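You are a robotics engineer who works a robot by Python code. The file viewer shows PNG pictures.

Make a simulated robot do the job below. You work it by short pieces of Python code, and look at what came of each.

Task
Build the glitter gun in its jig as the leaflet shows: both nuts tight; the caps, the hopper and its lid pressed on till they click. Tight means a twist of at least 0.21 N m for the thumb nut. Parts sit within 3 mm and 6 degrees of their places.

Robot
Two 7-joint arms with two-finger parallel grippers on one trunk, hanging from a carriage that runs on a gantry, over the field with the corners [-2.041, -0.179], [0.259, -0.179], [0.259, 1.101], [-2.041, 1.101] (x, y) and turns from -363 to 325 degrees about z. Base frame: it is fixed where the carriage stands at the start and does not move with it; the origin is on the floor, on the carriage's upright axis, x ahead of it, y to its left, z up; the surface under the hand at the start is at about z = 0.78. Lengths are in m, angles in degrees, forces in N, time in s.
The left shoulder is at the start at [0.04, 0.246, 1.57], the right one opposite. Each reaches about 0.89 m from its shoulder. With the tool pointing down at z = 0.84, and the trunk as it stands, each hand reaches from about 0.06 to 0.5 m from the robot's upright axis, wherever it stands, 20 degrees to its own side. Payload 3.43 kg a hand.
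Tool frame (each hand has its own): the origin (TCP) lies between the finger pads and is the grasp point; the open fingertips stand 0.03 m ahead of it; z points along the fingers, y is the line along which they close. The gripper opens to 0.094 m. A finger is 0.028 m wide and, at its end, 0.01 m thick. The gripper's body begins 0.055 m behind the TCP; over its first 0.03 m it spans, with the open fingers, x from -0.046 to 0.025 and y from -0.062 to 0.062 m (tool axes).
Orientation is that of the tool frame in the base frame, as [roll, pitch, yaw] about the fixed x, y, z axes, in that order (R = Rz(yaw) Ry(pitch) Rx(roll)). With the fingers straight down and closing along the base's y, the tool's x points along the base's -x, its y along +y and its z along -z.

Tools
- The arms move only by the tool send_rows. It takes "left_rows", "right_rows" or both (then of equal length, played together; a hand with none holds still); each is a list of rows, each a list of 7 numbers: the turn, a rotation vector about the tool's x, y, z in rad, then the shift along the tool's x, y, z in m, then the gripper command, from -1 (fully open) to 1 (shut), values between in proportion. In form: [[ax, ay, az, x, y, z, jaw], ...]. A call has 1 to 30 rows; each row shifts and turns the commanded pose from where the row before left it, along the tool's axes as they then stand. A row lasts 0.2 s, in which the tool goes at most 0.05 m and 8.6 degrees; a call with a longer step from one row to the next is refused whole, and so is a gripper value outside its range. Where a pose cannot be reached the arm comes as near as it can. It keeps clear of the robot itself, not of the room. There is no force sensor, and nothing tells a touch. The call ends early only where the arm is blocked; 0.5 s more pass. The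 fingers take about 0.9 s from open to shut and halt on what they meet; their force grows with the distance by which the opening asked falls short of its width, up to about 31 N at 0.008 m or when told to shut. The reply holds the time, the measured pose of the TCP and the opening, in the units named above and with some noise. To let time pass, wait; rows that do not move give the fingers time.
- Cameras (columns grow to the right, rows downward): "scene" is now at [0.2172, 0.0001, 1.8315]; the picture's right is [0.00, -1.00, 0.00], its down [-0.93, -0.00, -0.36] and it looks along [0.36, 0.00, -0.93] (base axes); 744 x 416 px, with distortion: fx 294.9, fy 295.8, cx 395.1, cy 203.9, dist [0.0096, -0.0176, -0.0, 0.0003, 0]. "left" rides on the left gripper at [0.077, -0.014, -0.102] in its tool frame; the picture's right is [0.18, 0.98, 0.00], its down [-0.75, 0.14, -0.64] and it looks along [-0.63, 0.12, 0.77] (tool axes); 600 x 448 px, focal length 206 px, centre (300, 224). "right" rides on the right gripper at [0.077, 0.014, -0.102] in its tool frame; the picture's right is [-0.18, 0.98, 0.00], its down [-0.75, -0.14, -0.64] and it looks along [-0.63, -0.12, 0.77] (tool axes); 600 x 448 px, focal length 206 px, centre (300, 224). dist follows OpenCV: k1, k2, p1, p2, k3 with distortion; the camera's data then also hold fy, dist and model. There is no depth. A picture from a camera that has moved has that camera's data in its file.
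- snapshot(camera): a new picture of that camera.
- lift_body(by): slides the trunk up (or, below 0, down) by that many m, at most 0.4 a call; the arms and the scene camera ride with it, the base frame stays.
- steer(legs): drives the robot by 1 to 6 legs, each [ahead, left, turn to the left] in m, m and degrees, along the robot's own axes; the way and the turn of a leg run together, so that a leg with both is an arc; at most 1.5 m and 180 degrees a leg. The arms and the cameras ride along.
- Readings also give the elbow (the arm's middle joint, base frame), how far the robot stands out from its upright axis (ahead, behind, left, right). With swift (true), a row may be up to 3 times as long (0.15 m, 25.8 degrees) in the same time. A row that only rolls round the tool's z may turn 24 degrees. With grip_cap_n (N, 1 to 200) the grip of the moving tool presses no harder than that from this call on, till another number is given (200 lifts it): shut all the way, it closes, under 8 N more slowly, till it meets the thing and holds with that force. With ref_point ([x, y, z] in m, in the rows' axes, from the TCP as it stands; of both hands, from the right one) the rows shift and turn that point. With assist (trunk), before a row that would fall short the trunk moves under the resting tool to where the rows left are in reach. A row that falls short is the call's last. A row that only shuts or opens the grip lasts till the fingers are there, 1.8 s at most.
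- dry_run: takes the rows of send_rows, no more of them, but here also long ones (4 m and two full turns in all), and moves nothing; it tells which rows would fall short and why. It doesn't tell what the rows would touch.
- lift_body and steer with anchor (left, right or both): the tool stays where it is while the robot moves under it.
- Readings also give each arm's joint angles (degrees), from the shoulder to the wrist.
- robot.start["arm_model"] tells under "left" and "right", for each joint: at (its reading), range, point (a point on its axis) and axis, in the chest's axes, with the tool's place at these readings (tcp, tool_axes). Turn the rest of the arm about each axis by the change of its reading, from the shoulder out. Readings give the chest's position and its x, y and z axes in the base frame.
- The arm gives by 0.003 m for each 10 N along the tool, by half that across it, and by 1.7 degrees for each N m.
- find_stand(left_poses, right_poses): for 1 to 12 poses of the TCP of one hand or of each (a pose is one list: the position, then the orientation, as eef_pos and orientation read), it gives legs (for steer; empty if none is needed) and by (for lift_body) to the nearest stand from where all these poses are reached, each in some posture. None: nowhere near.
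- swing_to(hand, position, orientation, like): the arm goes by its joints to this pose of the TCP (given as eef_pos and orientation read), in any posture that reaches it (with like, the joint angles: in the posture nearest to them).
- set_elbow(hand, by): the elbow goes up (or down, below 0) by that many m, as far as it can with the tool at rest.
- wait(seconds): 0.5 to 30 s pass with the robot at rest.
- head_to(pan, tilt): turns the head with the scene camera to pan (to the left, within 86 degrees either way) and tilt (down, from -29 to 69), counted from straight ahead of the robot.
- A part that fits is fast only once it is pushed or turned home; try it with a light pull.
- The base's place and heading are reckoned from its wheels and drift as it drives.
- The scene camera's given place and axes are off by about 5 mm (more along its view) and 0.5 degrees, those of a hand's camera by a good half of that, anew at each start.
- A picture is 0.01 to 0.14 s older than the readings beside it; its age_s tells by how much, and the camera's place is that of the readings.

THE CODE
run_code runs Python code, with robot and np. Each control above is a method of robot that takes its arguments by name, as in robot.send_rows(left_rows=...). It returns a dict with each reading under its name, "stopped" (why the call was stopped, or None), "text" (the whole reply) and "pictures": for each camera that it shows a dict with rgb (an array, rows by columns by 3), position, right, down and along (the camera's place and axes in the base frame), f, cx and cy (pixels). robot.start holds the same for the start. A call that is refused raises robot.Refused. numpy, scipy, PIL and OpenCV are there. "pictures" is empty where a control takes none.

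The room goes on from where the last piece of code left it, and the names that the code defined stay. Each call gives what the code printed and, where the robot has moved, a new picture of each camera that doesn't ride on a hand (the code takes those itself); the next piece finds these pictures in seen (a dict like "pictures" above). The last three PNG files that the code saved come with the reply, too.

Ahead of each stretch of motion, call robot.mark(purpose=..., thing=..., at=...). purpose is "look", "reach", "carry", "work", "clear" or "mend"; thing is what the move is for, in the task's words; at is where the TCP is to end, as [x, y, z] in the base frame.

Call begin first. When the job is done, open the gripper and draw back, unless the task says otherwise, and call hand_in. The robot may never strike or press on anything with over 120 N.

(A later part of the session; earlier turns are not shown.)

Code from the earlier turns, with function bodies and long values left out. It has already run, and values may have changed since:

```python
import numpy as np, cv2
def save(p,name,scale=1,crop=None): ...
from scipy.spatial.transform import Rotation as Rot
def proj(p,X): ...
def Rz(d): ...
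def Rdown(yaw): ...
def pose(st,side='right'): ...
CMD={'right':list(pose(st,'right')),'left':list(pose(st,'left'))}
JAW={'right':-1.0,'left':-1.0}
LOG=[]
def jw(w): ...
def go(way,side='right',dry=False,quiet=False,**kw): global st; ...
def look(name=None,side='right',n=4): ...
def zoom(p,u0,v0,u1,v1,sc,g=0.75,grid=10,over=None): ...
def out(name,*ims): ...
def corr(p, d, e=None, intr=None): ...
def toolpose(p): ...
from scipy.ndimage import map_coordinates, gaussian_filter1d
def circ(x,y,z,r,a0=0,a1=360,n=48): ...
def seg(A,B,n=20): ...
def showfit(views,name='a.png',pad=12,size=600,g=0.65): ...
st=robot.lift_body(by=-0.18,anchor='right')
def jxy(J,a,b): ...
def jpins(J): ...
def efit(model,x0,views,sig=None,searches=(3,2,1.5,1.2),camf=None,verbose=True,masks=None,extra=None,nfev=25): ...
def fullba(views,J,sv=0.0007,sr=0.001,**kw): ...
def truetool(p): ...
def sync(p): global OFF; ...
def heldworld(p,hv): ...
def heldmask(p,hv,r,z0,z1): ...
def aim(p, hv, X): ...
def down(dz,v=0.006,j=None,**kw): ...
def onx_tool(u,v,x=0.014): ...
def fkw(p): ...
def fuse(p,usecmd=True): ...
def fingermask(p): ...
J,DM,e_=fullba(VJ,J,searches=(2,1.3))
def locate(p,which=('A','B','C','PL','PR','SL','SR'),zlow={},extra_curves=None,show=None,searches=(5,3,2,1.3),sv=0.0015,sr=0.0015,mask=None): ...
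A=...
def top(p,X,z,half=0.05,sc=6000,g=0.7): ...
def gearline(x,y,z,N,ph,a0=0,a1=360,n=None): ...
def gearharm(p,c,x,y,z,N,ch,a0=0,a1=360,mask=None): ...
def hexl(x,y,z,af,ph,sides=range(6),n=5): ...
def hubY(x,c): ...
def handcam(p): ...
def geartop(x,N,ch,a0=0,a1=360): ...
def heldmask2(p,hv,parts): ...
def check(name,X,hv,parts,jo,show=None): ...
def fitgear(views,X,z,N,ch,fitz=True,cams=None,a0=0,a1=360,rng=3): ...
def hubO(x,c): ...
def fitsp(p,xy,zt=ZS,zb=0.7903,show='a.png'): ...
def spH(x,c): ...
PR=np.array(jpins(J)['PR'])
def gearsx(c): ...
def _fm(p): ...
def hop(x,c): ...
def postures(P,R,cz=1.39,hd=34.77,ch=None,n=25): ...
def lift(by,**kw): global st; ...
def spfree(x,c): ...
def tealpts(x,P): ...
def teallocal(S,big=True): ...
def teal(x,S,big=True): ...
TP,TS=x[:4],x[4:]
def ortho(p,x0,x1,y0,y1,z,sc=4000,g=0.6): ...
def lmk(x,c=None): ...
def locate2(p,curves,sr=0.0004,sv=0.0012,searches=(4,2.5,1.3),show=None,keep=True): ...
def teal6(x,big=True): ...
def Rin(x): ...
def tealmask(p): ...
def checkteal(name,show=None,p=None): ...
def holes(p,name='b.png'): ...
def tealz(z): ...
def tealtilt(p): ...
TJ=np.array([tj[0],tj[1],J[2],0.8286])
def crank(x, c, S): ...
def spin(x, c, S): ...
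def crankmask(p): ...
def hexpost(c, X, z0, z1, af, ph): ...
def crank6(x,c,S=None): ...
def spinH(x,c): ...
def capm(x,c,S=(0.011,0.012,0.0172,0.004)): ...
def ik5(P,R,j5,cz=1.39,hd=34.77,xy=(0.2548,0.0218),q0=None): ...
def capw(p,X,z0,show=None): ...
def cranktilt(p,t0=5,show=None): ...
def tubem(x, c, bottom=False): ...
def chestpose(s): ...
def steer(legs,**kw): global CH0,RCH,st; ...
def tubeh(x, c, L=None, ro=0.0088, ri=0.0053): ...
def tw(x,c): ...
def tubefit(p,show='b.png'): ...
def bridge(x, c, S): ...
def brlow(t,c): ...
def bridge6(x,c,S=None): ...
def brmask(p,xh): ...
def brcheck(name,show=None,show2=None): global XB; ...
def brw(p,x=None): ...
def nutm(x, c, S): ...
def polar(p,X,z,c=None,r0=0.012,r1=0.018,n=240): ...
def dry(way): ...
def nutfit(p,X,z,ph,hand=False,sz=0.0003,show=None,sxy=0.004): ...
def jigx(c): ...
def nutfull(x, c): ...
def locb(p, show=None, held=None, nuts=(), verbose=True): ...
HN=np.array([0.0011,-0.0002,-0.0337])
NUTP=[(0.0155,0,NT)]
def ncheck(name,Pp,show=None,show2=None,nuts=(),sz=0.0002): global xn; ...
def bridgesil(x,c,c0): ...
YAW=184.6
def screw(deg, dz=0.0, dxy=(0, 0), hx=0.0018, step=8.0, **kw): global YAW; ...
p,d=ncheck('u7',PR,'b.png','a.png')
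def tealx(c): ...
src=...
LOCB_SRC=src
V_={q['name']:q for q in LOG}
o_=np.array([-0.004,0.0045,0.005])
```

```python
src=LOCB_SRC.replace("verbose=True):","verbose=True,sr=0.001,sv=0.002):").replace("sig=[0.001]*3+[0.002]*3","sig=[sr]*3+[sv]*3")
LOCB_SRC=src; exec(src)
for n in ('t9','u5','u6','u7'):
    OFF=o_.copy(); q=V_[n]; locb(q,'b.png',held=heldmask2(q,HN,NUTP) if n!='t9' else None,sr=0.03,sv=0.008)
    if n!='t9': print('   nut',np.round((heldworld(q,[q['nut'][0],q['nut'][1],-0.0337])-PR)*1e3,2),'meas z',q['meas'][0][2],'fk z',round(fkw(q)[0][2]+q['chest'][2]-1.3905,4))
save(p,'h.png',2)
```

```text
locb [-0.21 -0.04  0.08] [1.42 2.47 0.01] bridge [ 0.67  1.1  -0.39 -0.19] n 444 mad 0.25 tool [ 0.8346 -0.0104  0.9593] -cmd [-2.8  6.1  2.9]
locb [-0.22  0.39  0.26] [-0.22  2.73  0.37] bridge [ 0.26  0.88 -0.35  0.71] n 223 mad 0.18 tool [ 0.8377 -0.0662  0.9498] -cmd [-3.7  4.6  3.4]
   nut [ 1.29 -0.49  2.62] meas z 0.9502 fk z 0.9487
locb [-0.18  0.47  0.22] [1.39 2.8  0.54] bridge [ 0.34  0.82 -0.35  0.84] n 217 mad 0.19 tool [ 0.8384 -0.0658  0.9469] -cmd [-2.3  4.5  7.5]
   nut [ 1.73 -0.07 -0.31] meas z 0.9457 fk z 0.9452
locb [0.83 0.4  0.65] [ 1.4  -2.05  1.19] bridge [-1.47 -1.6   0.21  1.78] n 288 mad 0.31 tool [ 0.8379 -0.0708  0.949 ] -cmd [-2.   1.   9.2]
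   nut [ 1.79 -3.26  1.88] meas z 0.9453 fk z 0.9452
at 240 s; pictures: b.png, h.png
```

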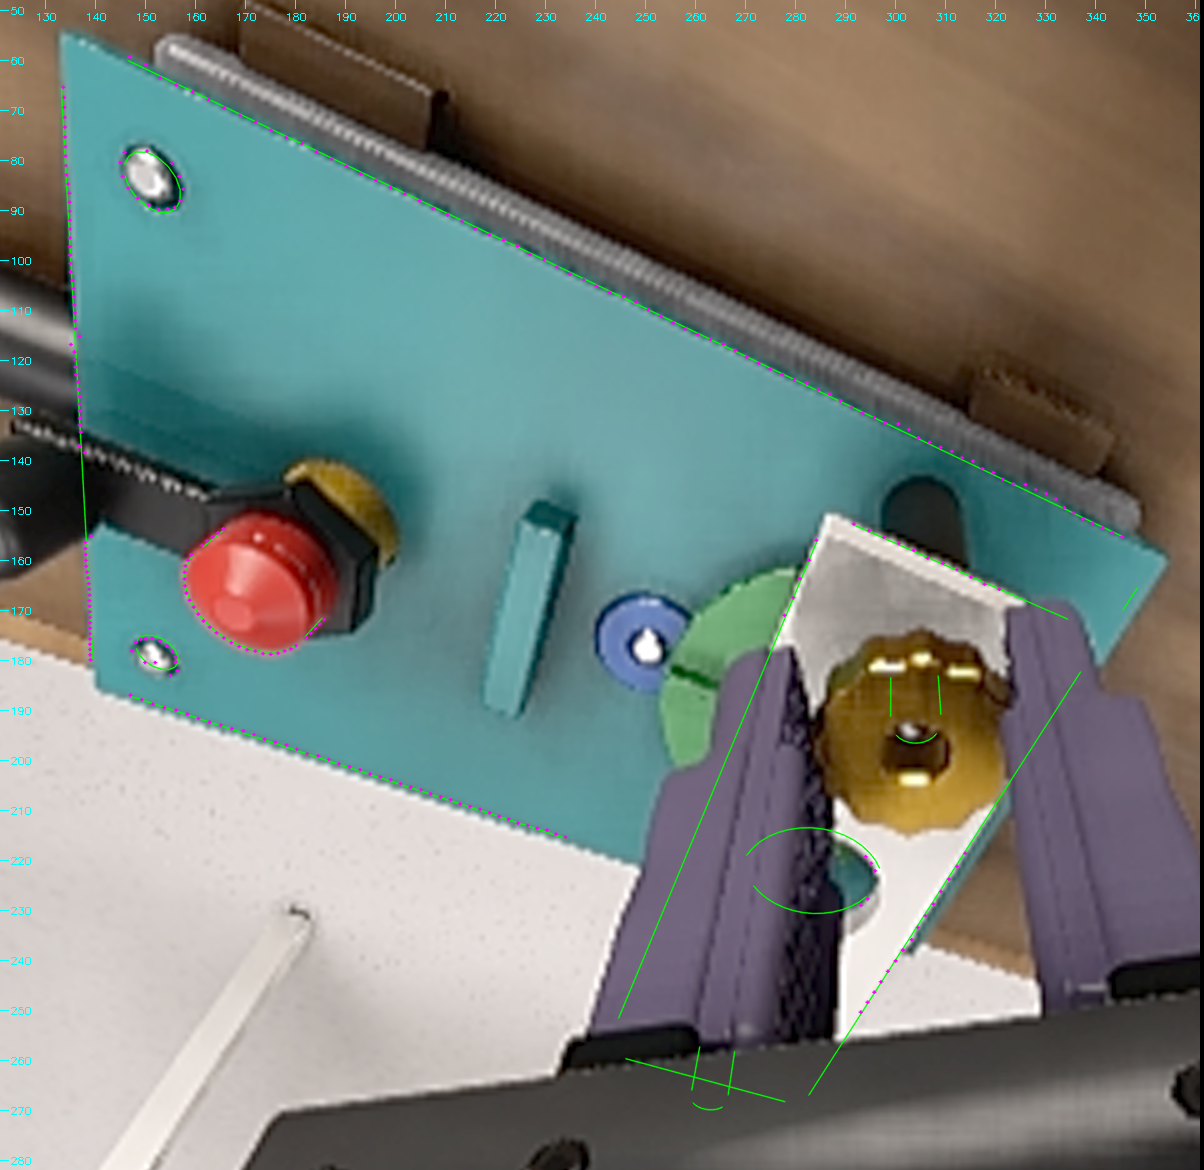

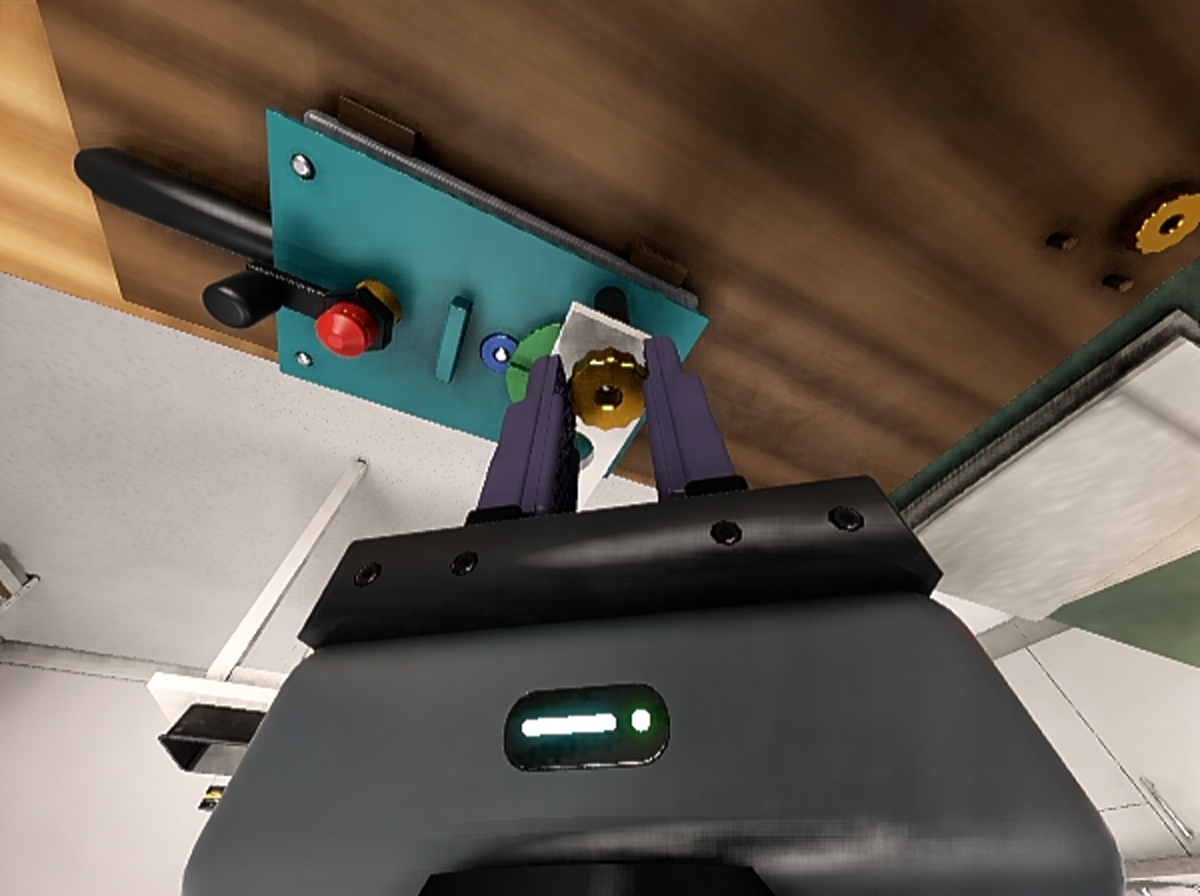

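```python
BWF=[A[0]+0.0003,A[1]+0.00095,0.8958,90.11-0.5]
def locbr(p,z,show=None,held=None,sz=0.0003,sr=0.0007):
    m=_fm(p).copy()
    if held is not None: m|=held
    Pc=toolpose(p)[0]; s0=np.r_[(p['meas'][0]-Pc)[:2]+[0.001,0.002],z-Pc[2]]; c0=corr(p,DM,np.r_[0,0,0,s0])
    e=efit(lambda x,c:bridgesil(BWF,c,c0),np.r_[0,0,0,s0],[p],sig=[sr]*3+[0.003,0.003,sz],camf=lambda x,i,p:corr(p,DM,x),verbose=False,masks=[m],searches=(5,3,2,1.3))
    p['e']=e; print('locbr',np.round(np.degrees(e[:3]),2),np.round(e[3:6]*1e3,2),'n',efit.n,'mad',round(efit.mad,2),'tool',np.round(truetool(p)[0],4),'-cmd',np.round((truetool(p)[0]-p['cmd'][0])*1e3,1))
    if show: showfit([p],show,size=1000)
for n,z in (('u5',0.9492),('u6',0.946),('u7',0.946)):
  for sz in (0.0001,0.004):
    q=V_[n]; locbr(q,z,'b.png',held=heldmask2(q,HN,NUTP),sz=sz)
    print('   nut',np.round((heldworld(q,[q['nut'][0],q['nut'][1],-0.0337])-PR)*1e3,2))
out('a.png',*[zoom(V_[n],292,187,316,209,20,g=0.55) for n in('u5','u6','u7')])
print([ (n,np.round(toolpose(V_[n])[0],4),np.round(V_[n]['sd'],4)) for n in('u4','u5','u6','u7')])
```

```text
locbr [-0.01 -0.    0.02] [-1.55  1.81  0.24] n 100 mad 0.21 tool [ 0.8371 -0.0664  0.9491] -cmd [-4.3  4.4  2.8]
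   nut [ 0.93 -0.56  1.95]
locbr [0.   0.01 0.02] [-1.58  1.84  0.05] n 100 mad 0.21 tool [ 0.8371 -0.0663  0.949 ] -cmd [-4.3  4.4  2.6]
   nut [ 0.87 -0.5   1.78]
locbr [0.   0.01 0.01] [-0.19  2.12  0.31] n 96 mad 0.19 tool [ 0.8377 -0.0658  0.946 ] -cmd [-3.   4.4  6.6]
   nut [ 1.28 -0.01 -1.19]
locbr [0.   0.01 0.01] [-0.2   2.13  0.29] n 96 mad 0.19 tool [ 0.8377 -0.0658  0.946 ] -cmd [-3.   4.4  6.6]
   nut [ 1.27 -0.   -1.21]
locbr [0.01 0.   0.03] [-0.02  2.92 -0.54] n 36 mad 0.24 tool [ 0.8379 -0.0669  0.946 ] -cmd [-1.9  4.9  6.1]
   nut [ 2.12  0.14 -1.16]
locbr [ 0.   -0.    0.03] [0.22 2.62 0.3 ] n 36 mad 0.24 tool [ 0.8382 -0.0673  0.9469] -cmd [-1.7  4.6  7. ]
   nut [ 2.38 -0.17 -0.34]
[('u4', array([ 0.8321, -0.0671,  0.952 ]), array([0., 0., 0.])), ('u5', array([ 0.8387, -0.0682,  0.9489]), array([0., 0., 0.])), ('u6', array([ 0.8379, -0.0679,  0.9457]), array([0., 0., 0.])), ('u7', array([ 0.838 , -0.0699,  0.9466]), array([0., 0., 0.]))]
at 240 s; pictures: b.png, a.png
```

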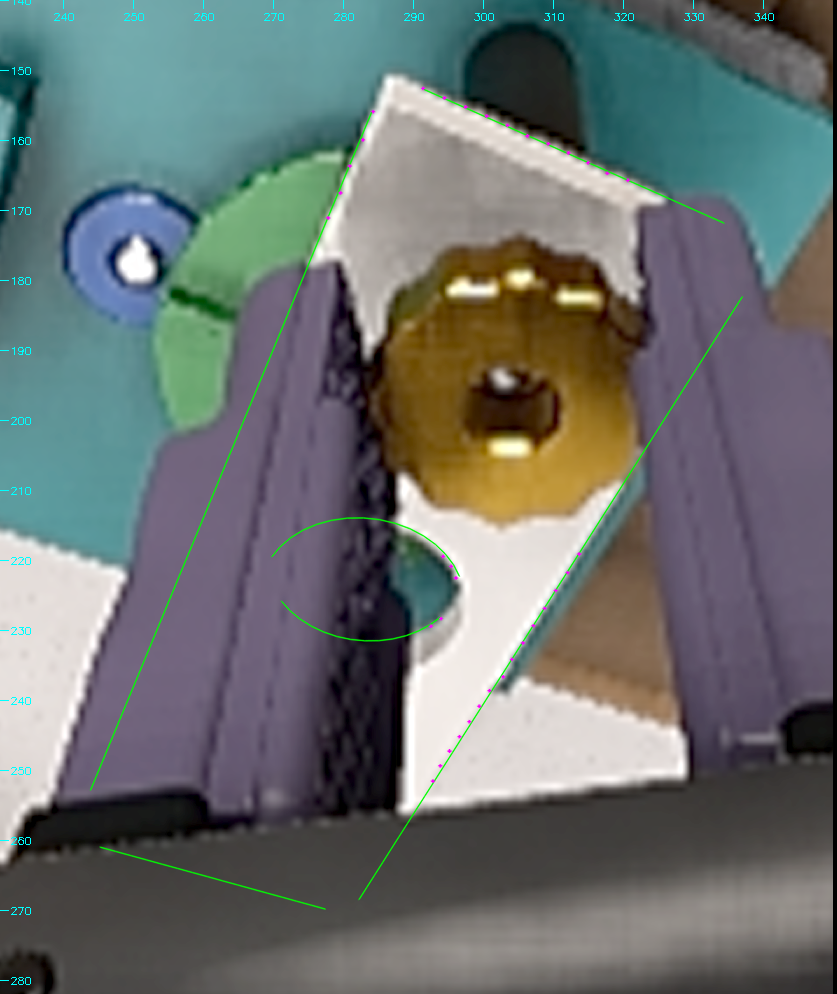

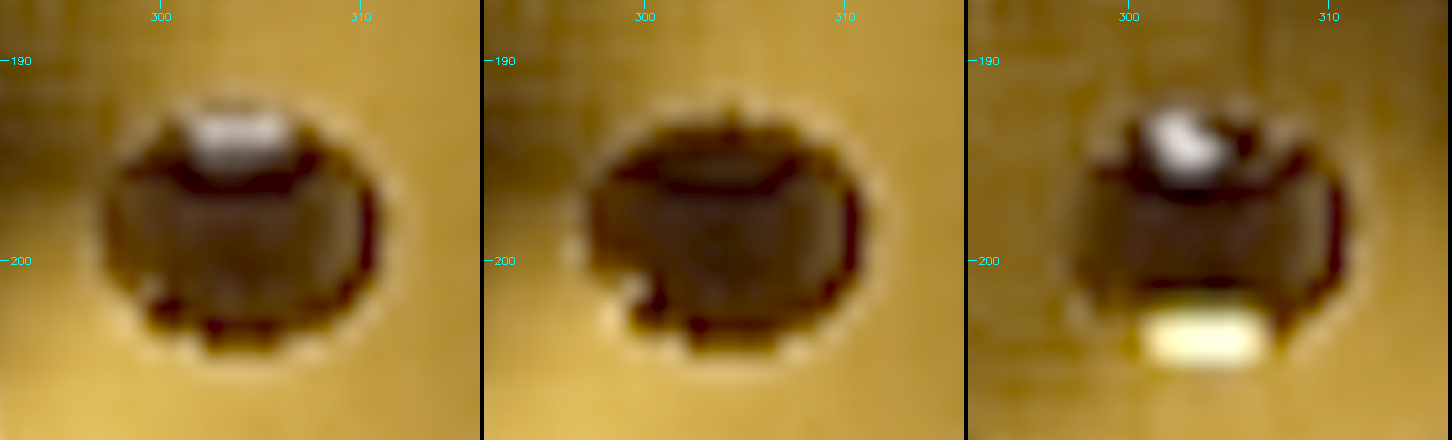

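```python
robot.mark(purpose='mend',thing='first thumb nut',at=[PR[0]+0.001,PR[1]-0.0015,0.947])
P0=CMD['right'][0].copy()
go([(P0+[0,0,0.0035],None,None),(P0+[-0.002,0,0.0045],None,None)])
NT=0.011; xn=np.array([0.0021,-0.0001,-0.0216,14.5])
def ncheck(name,Pp,show=None,show2=None,sz=0.0002,zs=0.0006):
    p=look(name,n=8)
    x_=nutfit(p,xn[:2],xn[2],xn[3],hand=True,sz=sz,sxy=0.001,show=show2); p['nut']=x_
    hv=np.array([x_[0],x_[1],x_[2]-NT]); zf=fkw(p)[0][2]+p['chest'][2]-1.3905
    z=np.mean([zf+0.0004,p['meas'][0][2],toolpose(p)[0][2]+0.0002]); print('z est',round(zf,4),p['meas'][0][2],round(toolpose(p)[0][2],4))
    locbr(p,z,show,held=heldmask2(p,hv,NUTP),sz=zs); sync(p)
    d=(heldworld(p,hv)-Pp)*1e3; Rt=truetool(p)[1]; p['yaw']=np.degrees(np.arctan2(-Rt[1,0],-Rt[0,0])); Rc=p['cmd'][1]
    print('nut bottom - post top',np.round(d,2),'yaw',round(p['yaw'],2),'rot-cmd',np.round(np.degrees(Rot.from_matrix(Rt@Rc.T).as_rotvec()),2)); return p,d
p,d=ncheck('u8',PR,'b.png')
out('a.png',zoom(p,292,187,316,209,20,g=0.55))
```

```text
t 241.0 pos [ 0.8331 -0.0686  0.9473] err mm [-4.8  3.3  2.9] rot err [ 0.08  0.06 -0.1 ] w 0.0285 q [20.5, -1.4, 3.2, 73.6, -29.8, -94.6, -72.5] chest z 1.4485
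u8 cam in cmd [  72.6   16.5 -104. ] in meas [  77.8   14.3 -101.2]
u8 nut [ 0.0021 -0.0002 -0.0218 14.5588] n 77 mad 0.23
z est 0.947 0.9473 0.9468
locbr [ 0.01 -0.    0.02] [1.68 2.34 0.81] n 32 mad 0.22 tool [ 0.8352 -0.0669  0.9476] -cmd [-2.7  4.9  3.2]
nut bottom - post top [-0.74  0.55  1.32] yaw 124.54 rot-cmd [ 0.1   0.07 -0.06]
at 241 s; pictures: scene, b.png, a.png
```

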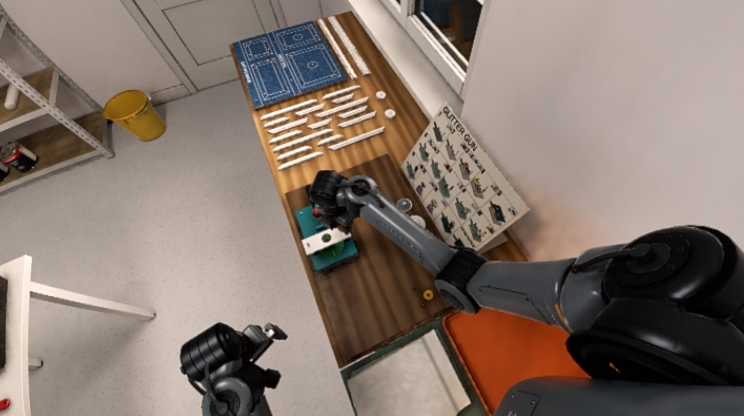

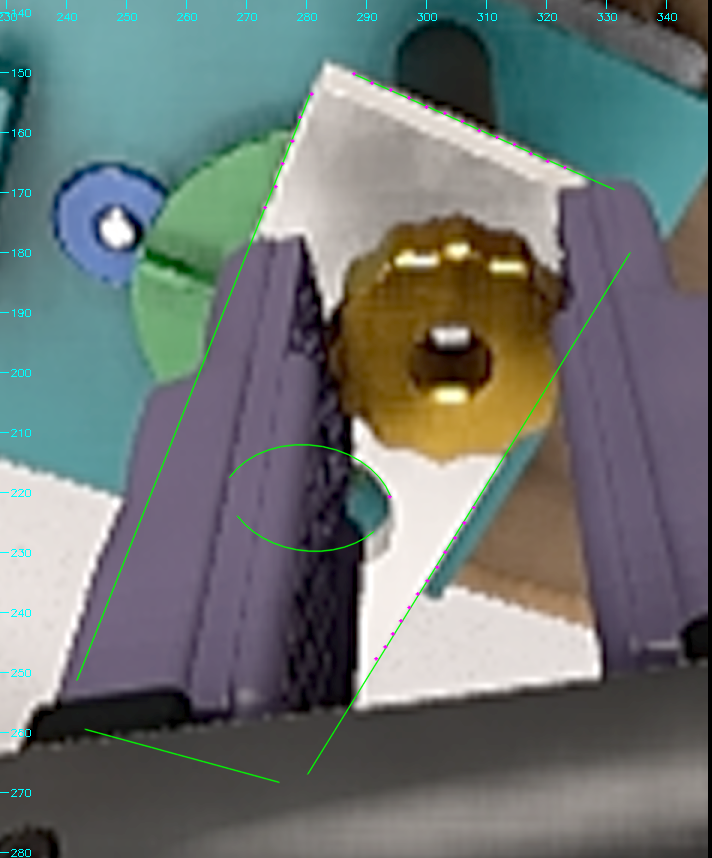

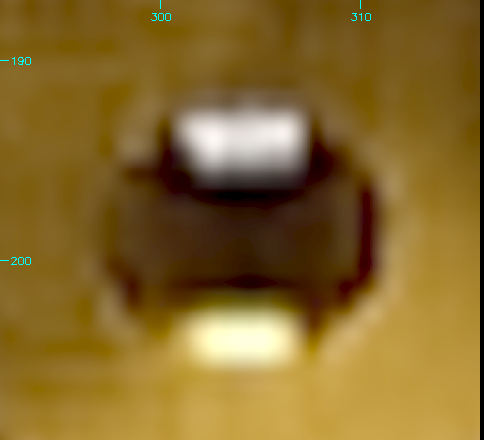

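```python
robot.mark(purpose='work',thing='first thumb nut',at=[PR[0]+0.001,PR[1]-0.0015,0.93])
P0=CMD['right'][0]+[0.0005,-0.0007,0]
go([(P0,None,None),(P0+[0,0,-0.004],None,None,0.002)])
p,d=ncheck('u9',PR,'b.png')
out('a.png',zoom(p,292,187,316,209,20,g=0.55))
```

```text
t 241.9 pos [ 0.8346 -0.0699  0.9452] err mm [-3.8  2.7  4.8] rot err [ 0.16  0.11 -0.1 ] w 0.0285 q [20.6, -1.2, 3.2, 73.1, -29.9, -94.1, -72.6] chest z 1.4486
u9 cam in cmd [  73.    14.4 -106.2] in meas [  77.    12.6 -101.7]
u9 nut [ 0.0021 -0.0002 -0.0218 14.6776] n 77 mad 0.22
z est 0.9449 0.9452 0.945
locbr [ 0.   -0.    0.01] [-0.14  1.86  0.39] n 33 mad 0.18 tool [ 0.8355 -0.0674  0.9453] -cmd [-2.8  5.2  5. ]
nut bottom - post top [-0.53  0.09 -0.95] yaw 124.63 rot-cmd [0.04 0.19 0.03]
at 242 s; pictures: scene, b.png, a.png
```

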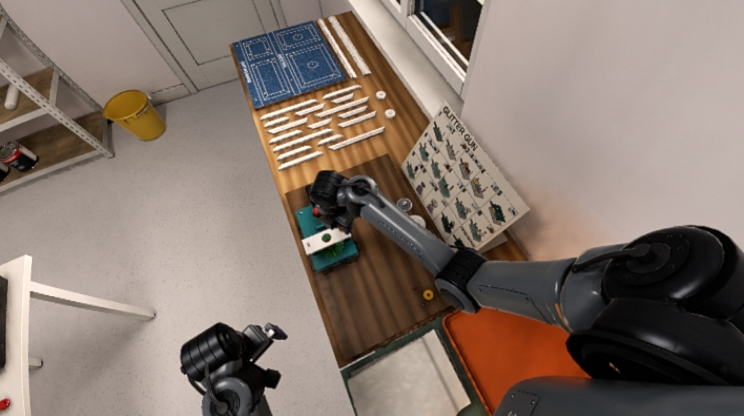

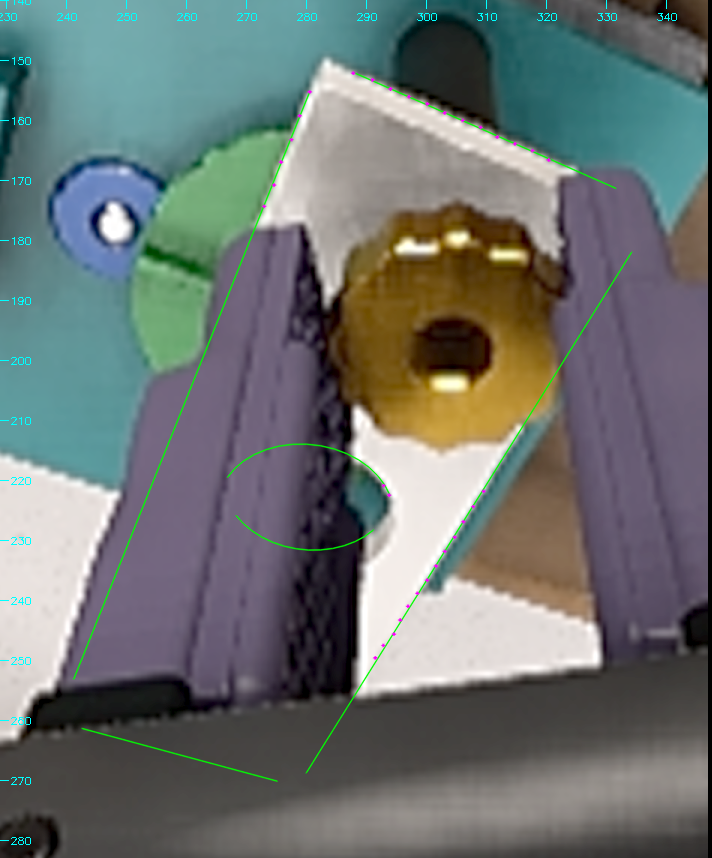

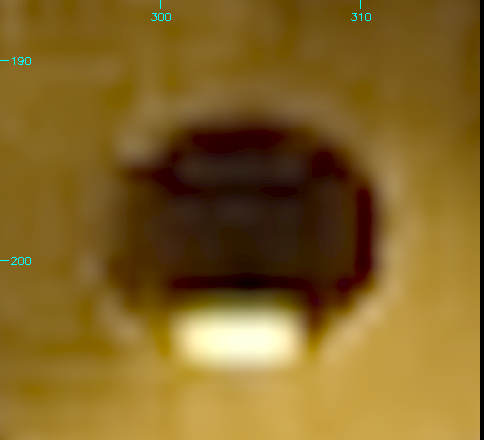

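```python
screw(90,dz=0.001,dxy=(0.0004,0),hx=0.0021)
p,d=ncheck('u10',PR,'b.png',zs=0.001)
out('a.png',zoom(p,292,187,316,209,20,g=0.55))
```

```text
t 244.6 pos [ 0.8321 -0.0689  0.9431] err mm [-3.8  3.1  3.7] rot err [ 0.2  -0.11 -0.3 ] w 0.0285 q [18.7, -1.2, -5.8, 75.3, 11.9, -94.0, -15.4] chest z 1.4485
u10 cam in cmd [  79.2   20.7 -105.5] in meas [  77.6   15.7 -102. ]
u10 nut [ 0.0017 -0.0002 -0.0214 14.9676] n 79 mad 0.24
z est 0.9419 0.9431 0.9433
locbr [-0.03 -0.    0.09] [ 2.66  1.86 -0.47] n 60 mad 0.29 tool [ 0.8333 -0.0662  0.9428] -cmd [-2.6  5.8  3.4]
nut bottom - post top [-0.05  0.28 -3.12] yaw 34.4 rot-cmd [ 0.13 -0.07 -0.2 ]
at 245 s; pictures: scene, b.png, a.png
```

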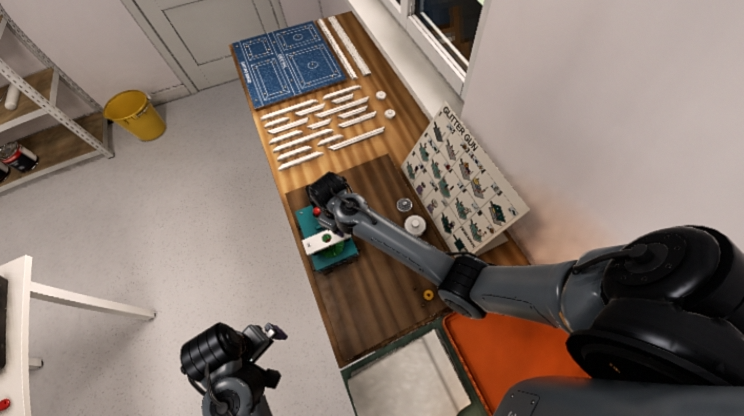

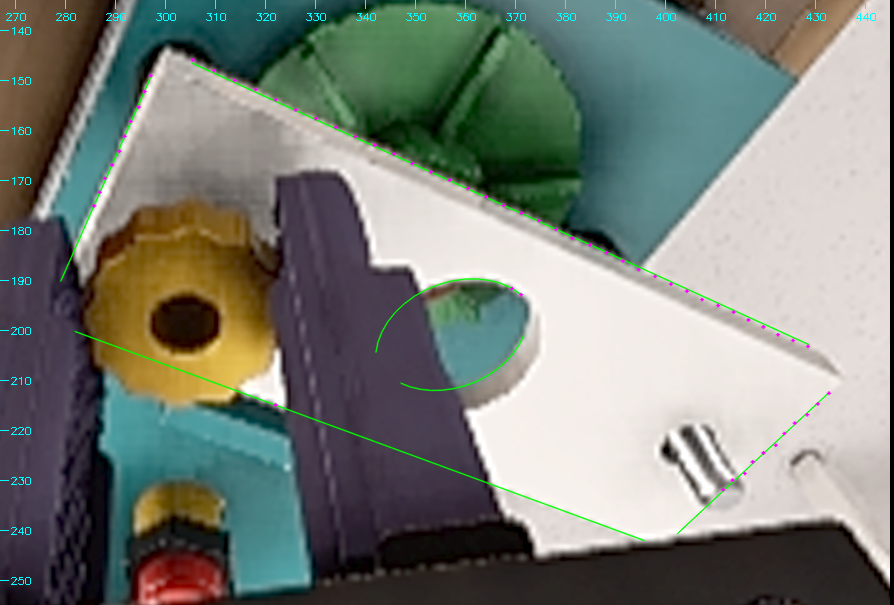

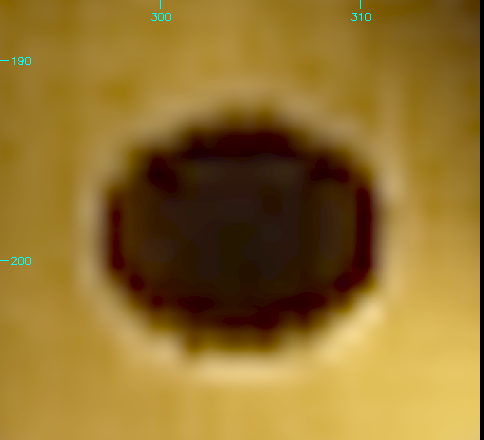

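```python
down(0.003,0.0015)
p,d=ncheck('u11',PR,None,zs=0.001)
```

```text
t 245.1 pos [ 0.8318 -0.0676  0.9409] err mm [-4.1  4.4  4.5] rot err [ 0.2  -0.11 -0.3 ] w 0.0285 q [18.8, -1.3, -5.7, 74.9, 11.9, -93.5, -15.4] chest z 1.4485
u11 cam in cmd [  78.6   20.6 -105.6] in meas [  77.5   14.4 -101.3]
u11 nut [ 0.0018 -0.0002 -0.0214 15.5581] n 79 mad 0.24
z est 0.9403 0.9409 0.9406
locbr [-0.02  0.    0.03] [ 2.26  1.33 -0.66] n 58 mad 0.14 tool [ 0.8338 -0.0663  0.9399] -cmd [-2.1  5.7  3.5]
nut bottom - post top [ 0.53  0.27 -6.01] yaw 34.28 rot-cmd [ 0.29 -0.18 -0.32]
at 245 s; pictures: scene
```

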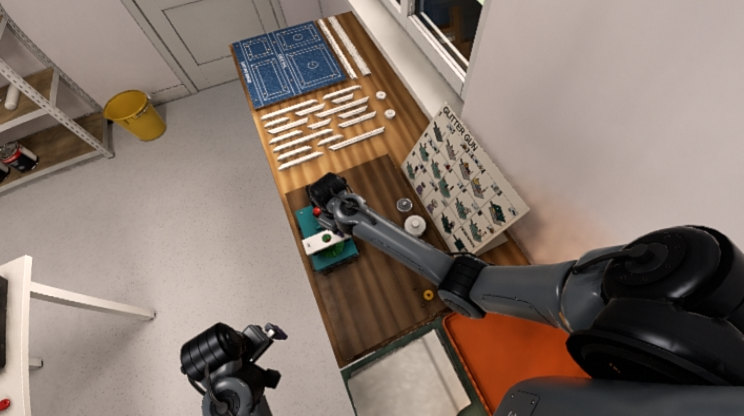

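```python
def roll(deg,hx=0.0018,step=22.0,jaw=None,**kw):
    # pure clockwise roll about the nut's axis
    global YAW,st
    n=int(np.ceil(abs(deg)/step-1e-6)); j=JAW['right'] if jaw is None else jaw
    rows=[[0,0,float(np.radians(deg/n)),0,0,0,float(j)] for _ in range(n)]
    st=robot.send_rows(right_rows=rows,ref_point=[-hx,0,0],**kw); JAW['right']=j
    ax=CMD['right'][0]+Rz(YAW)@[hx,0,0]; YAW-=deg; CMD['right']=[ax-Rz(YAW)@[hx,0,0],Rdown(YAW)]
    Pm,Rm=pose(st)
    if st['stopped']: print('STOPPED',st['stopped'])
    print('t',st['t'],'yaw',YAW,'pos',Pm,'err',np.round((Pm-CMD['right'][0])*1e3,1),'rot',np.round(np.degrees(Rot.from_matrix(Rm@CMD['right'][1].T).as_rotvec()),2),'w',st['right_gripper_width'],'q',st['right_joint angles'])
roll(-150,step=19)
p,d=ncheck('u12',PR,None,zs=0.001)
down(0.007,0.0025)
p,d=ncheck('u13',PR,None,zs=0.001)
```

```text
t 247.2 yaw 184.6 pos [ 0.8343 -0.0674  0.9402] err [-4.8  3.5  3.8] rot [0.27 0.42 0.3 ] w 0.0285 q [25.7, 1.1, 5.0, 64.6, -58.2, -91.1, -106.8]
u12 cam in cmd [  74.8   10.5 -103. ] in meas [ 78.5  14.2 -99.8]
u12 nut [ 0.0017 -0.0003 -0.0216 15.4989] n 78 mad 0.26
z est 0.9383 0.9402 0.9381
locbr [0.02 0.01 0.05] [-0.39  1.37  0.47] n 95 mad 0.18 tool [ 0.8356 -0.0659  0.9386] -cmd [-3.6  4.9  2.2]
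nut bottom - post top [-1.27 -0.13 -7.55] yaw -175.19 rot-cmd [0.11 0.35 0.2 ]
t 247.9 pos [ 0.8354 -0.0675  0.9348] err mm [-3.7  3.4  5.4] rot err [0.06 0.51 0.1 ] w 0.0285 q [25.7, 1.6, 3.9, 63.9, -57.6, -90.1, -106.4] chest z 1.4485
u13 cam in cmd [  75.3   10.6 -105.7] in meas [  77.8   14.2 -101. ]
u13 nut [ 0.0019 -0.0003 -0.0218 15.8859] n 79 mad 0.29
z est 0.9339 0.9348 0.9337
locbr [0.   0.01 0.01] [-1.37  1.65  0.91] n 92 mad 0.16 tool [ 0.8352 -0.0656  0.9346] -cmd [-3.9  5.2  5.2]
nut bottom - post top [ -1.78   0.11 -11.63] yaw -175.42 rot-cmd [ 0.    0.31 -0.02]
at 248 s; pictures: scene
```

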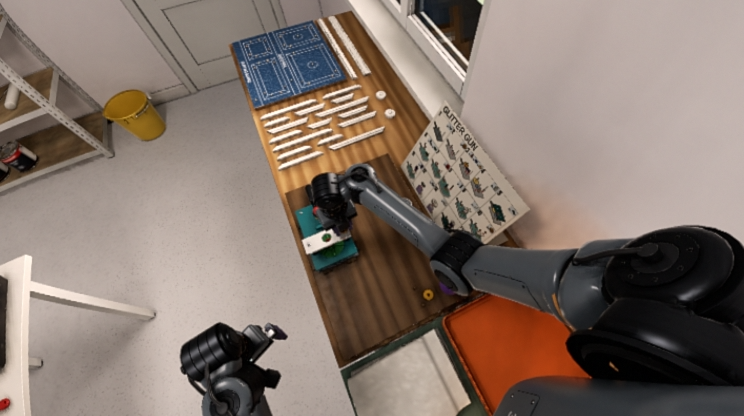

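```python
screw(120,dz=0.001,dxy=(0.0006,0),hx=0.0016,step=8.5)
p,d=ncheck('u14',PR,'b.png',zs=0.001)
```

```text
t 251.3 pos [ 0.8337 -0.0684  0.9325] err mm [-3.8  4.   4.1] rot err [0.21 0.45 0.2 ] w 0.0285 q [19.1, -1.3, -2.4, 73.4, -2.6, -92.8, -34.7] chest z 1.4483
u14 cam in cmd [  75.2   18.7 -107.1] in meas [  77.1   14.8 -102.9]
u14 nut [ 0.0017 -0.0003 -0.0216 18.3545] n 75 mad 0.41
z est 0.9332 0.9325 0.9335
locbr [-0.   -0.    0.02] [ 1.4   2.73 -0.31] n 32 mad 0.16 tool [ 0.8346 -0.0657  0.9332] -cmd [-2.8  6.8  4.8]
nut bottom - post top [  0.49   1.43 -12.85] yaw 64.84 rot-cmd [0.16 0.42 0.24]
at 251 s; pictures: scene, b.png
```

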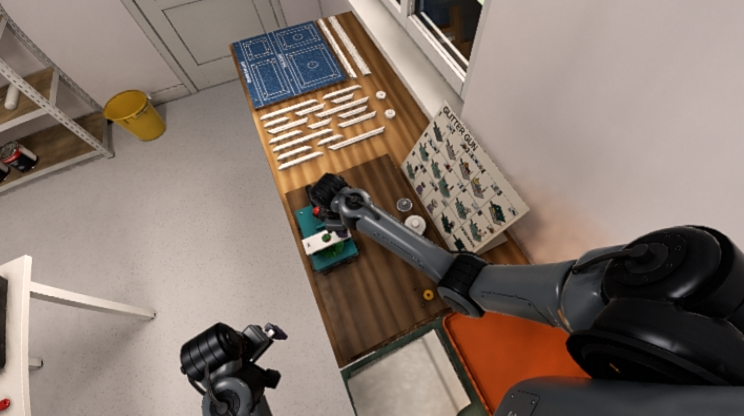

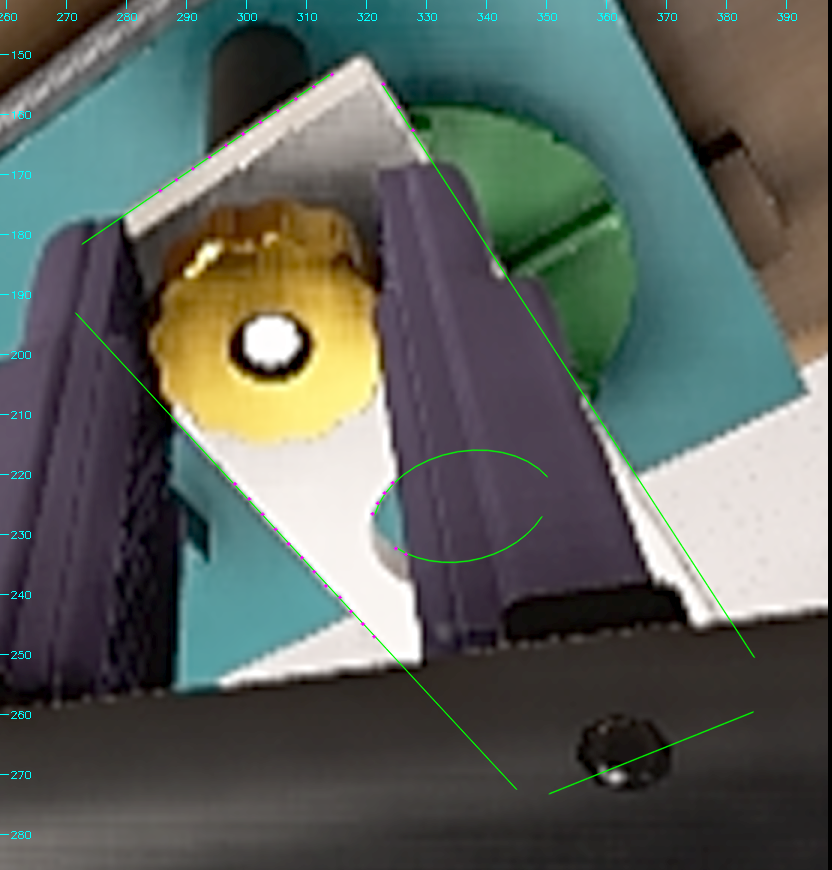

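```python
roll(210,hx=0.0012,step=17.5)
p,d=ncheck('u15',PR,'b.png','a.png',zs=0.001)
```

```text
t 254.0 yaw -145.4 pos [ 0.834  -0.0661  0.9331] err [-5.   4.6  4.7] rot [0.16 0.47 0.3 ] w 0.0285 q [29.1, -8.9, -4.6, 58.2, 71.0, -84.5, 107.4]
u15 cam in cmd [  75.7    9.1 -106.1] in meas [  76.5   15.4 -101.9]
u15 nut [ 0.0021 -0.0004 -0.0217 15.6496] n 64 mad 0.3
z est 0.933 0.9331 0.9329
locbr [ 0.03 -0.01  0.09] [-0.87  1.71 -0.02] n 90 mad 0.4 tool [ 0.8338 -0.0655  0.9329] -cmd [-5.2  5.2  4.5]
nut bottom - post top [ -3.2   -0.6  -13.32] yaw -145.1 rot-cmd [0.21 0.24 0.3 ]
at 254 s; pictures: scene, a.png, b.png
```

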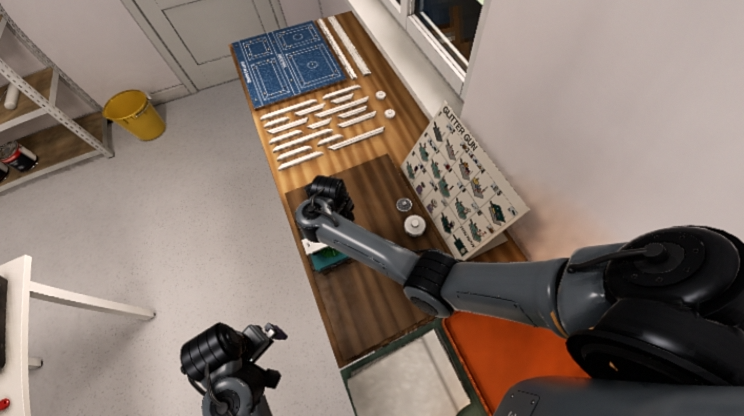

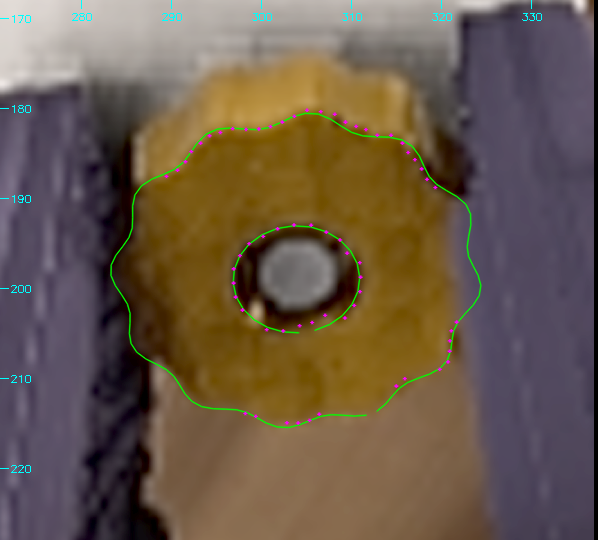

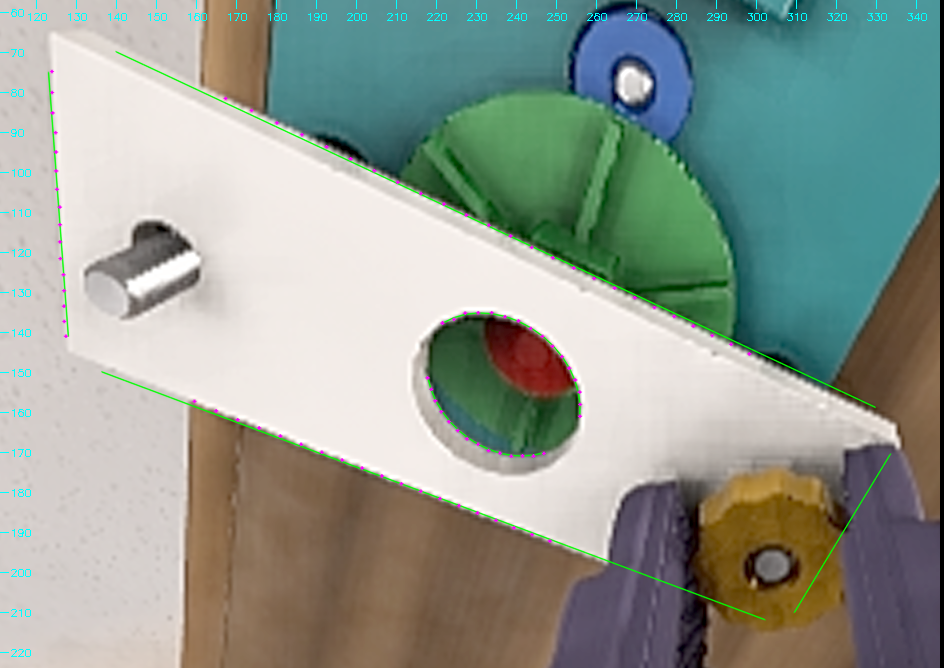

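```python
xn=np.array([0.0004,-0.0002,-0.0193,15.0]); NT=0.014; NUTP=[(0.0155,0,0.012)]
def phase(p,x=None):
    x=p['nut'] if x is None else x; c=handcam(p)
    a,r_,I=polar(p,x[:2],x[2],c=c,r0=0.0125,r1=0.017)
    # use the arcs away from the fingers only
    im=p['rgbf']@np.array([0.6,0.4,-1.0],np.float32); n=360; a=np.radians(np.arange(n)); out_=[]
    P=np.stack([x[0]+0.0144*np.cos(a),x[1]+0.0144*np.sin(a),np.full(n,x[2])],1); uv=proj(c,P)
    v=map_coordinates(im,[uv[:,1]-.5,uv[:,0]-.5],order=3); v=v-gaussian_filter1d(v,12,mode='wrap')
    for a0 in(0,180):
        w=np.abs((np.degrees(a)-a0+180)%360-180)<45; F_=(v*w*np.exp(12j*a)).sum(); out_.append((round(np.degrees(np.angle(F_))/12%30,1),round(abs(F_)/45,1)))
    return out_
roll(12,hx=0.0004)
p,d=ncheck('u16',PR,None,'a.png',zs=0.001)
V_={q['name']:q for q in LOG}
for n in ('u9','u10','u12','u13','u14','u15','u16'): print(n,phase(V_[n]))
out('b.png',*[zoom(V_[n],275,165,335,220,12,g=0.6) for n in('u15','u16')])
```

```text
t 254.5 yaw -157.4 pos [ 0.8341 -0.0662  0.933 ] err [-4.9  4.5  4.6] rot [0.2 0.3 0.5] w 0.0285 q [28.8, -8.7, -4.8, 58.5, 70.0, -84.8, 120.4]
u16 cam in cmd [  76.5    8.4 -105.5] in meas [  78.8   14.7 -101.3]
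u16 nut [ 0.0011 -0.0002 -0.0196 17.6871] n 68 mad 0.29
z est 0.934 0.933 0.9324
locbr [0.04 0.   0.13] [-1.52  0.05  0.64] n 101 mad 0.34 tool [ 0.8345 -0.0656  0.933 ] -cmd [-4.5  5.1  4.6]
nut bottom - post top [ -1.61  -0.08 -14.12] yaw -156.92 rot-cmd [0.26 0.24 0.48]
u9 [(np.float64(14.7), np.float64(17.1)), (np.float64(22.4), np.float64(13.1))]
u10 [(np.float64(14.5), np.float64(24.3)), (np.float64(3.3), np.float64(4.3))]
u12 [(np.float64(15.1), np.float64(11.7)), (np.float64(0.6), np.float64(4.1))]
u13 [(np.float64(15.5), np.float64(13.2)), (np.float64(5.0), np.float64(4.4))]
u14 [(np.float64(15.7), np.float64(20.5)), (np.float64(22.2), np.float64(5.3))]
u15 [(np.float64(14.4), np.float64(5.7)), (np.float64(29.6), np.float64(6.0))]
u16 [(np.float64(13.8), np.float64(2.9)), (np.float64(3.4), np.float64(10.8))]
at 254 s; pictures: scene, a.png, b.png
```

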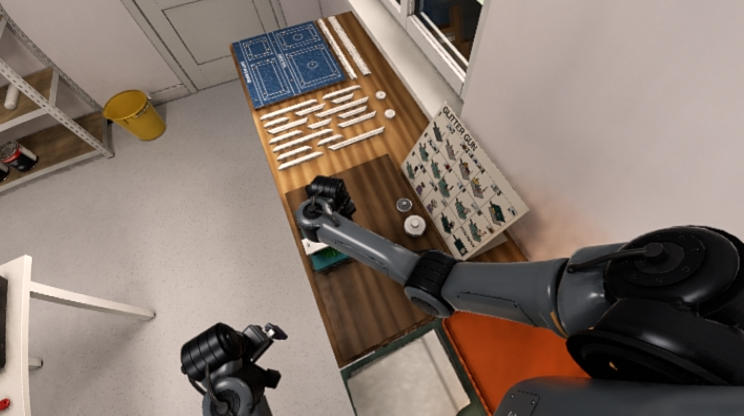

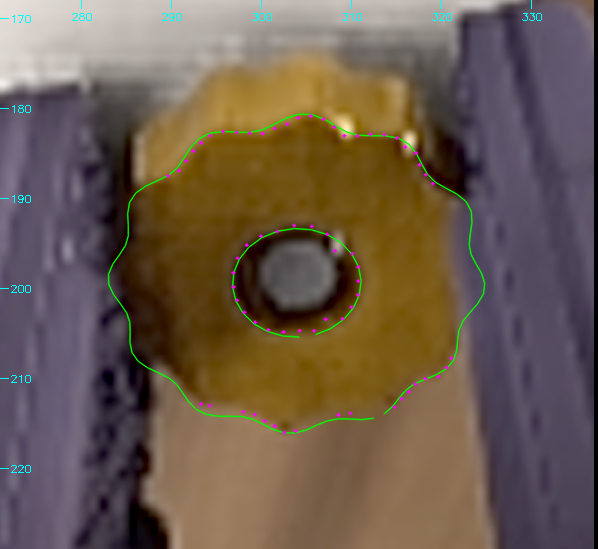

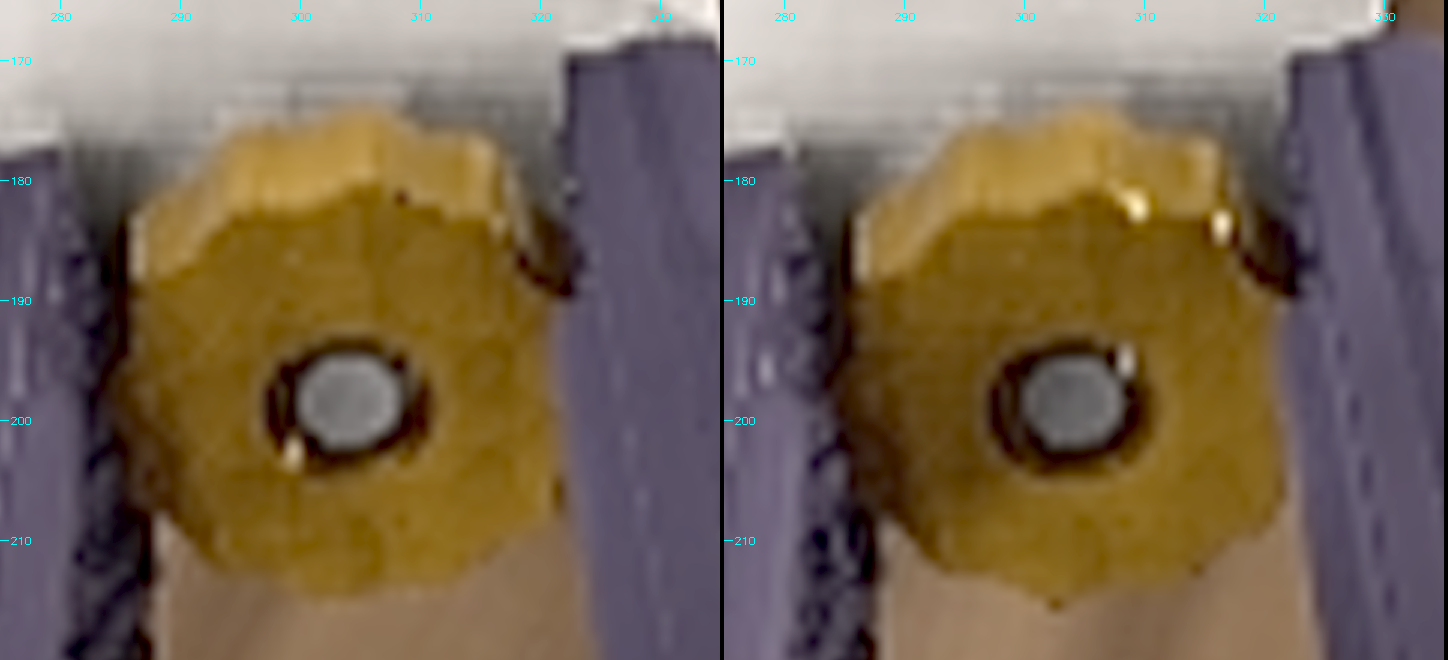

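```python
robot.mark(purpose='work',thing='first thumb nut (new grip)',at=[PR[0],PR[1],0.932])
go([(CMD['right'][0],None,jw(0.041)),(CMD['right'][0],None,None)])
roll(-360,hx=0.0,step=24)
p=look('u17',n=8); zf=fkw(p)[0][2]+p['chest'][2]-1.3905
hm=heldmask2(p,[0,0,-0.034],[(0.017,0,0.016)])
locb(p,'b.png',held=hm,sr=0.0007)
x=efit(lambda x,c:nutfull([PR[0],PR[1],x[0],x[1],x[2]],c),[0.913,(YAW+15)%30,0.0105],[p],masks=[_fm(p)],searches=(3,2,1.2),sig=[.005,10,.002]); showfit([p],'a.png',size=800)
```

```text
t 255.4 pos [ 0.8352 -0.0685  0.9305] err mm [-3.8  2.2  2.1] rot err [ 0.29  0.34 -0.3 ] w 0.0404 q [28.9, -9.0, -4.0, 58.1, 69.5, -84.1, 121.0] chest z 1.4505
t 259.0 yaw 202.6 pos [ 0.8347 -0.0664  0.9305] err [-4.3  4.3  2.1] rot [-0.15  0.37 -0.1 ] w 0.0404 q [31.0, 6.7, -4.1, 56.5, -73.0, -81.8, -104.7]
u17 cam in cmd [  76.2    9.  -103.8] in meas [  77.8   14.6 -102.2]
locb [-0.05  0.03  0.01] [-0.25  0.73 -0.36] bridge [-0.08  0.97 -0.43  0.27] n 203 mad 0.2 tool [ 0.8353 -0.0658  0.9306] -cmd [-3.7  4.9  2.2]
fit [0.9152 8.6391 0.0094] n 124 / 150 mad px 0.42
at 259 s; pictures: scene, b.png, a.png
```

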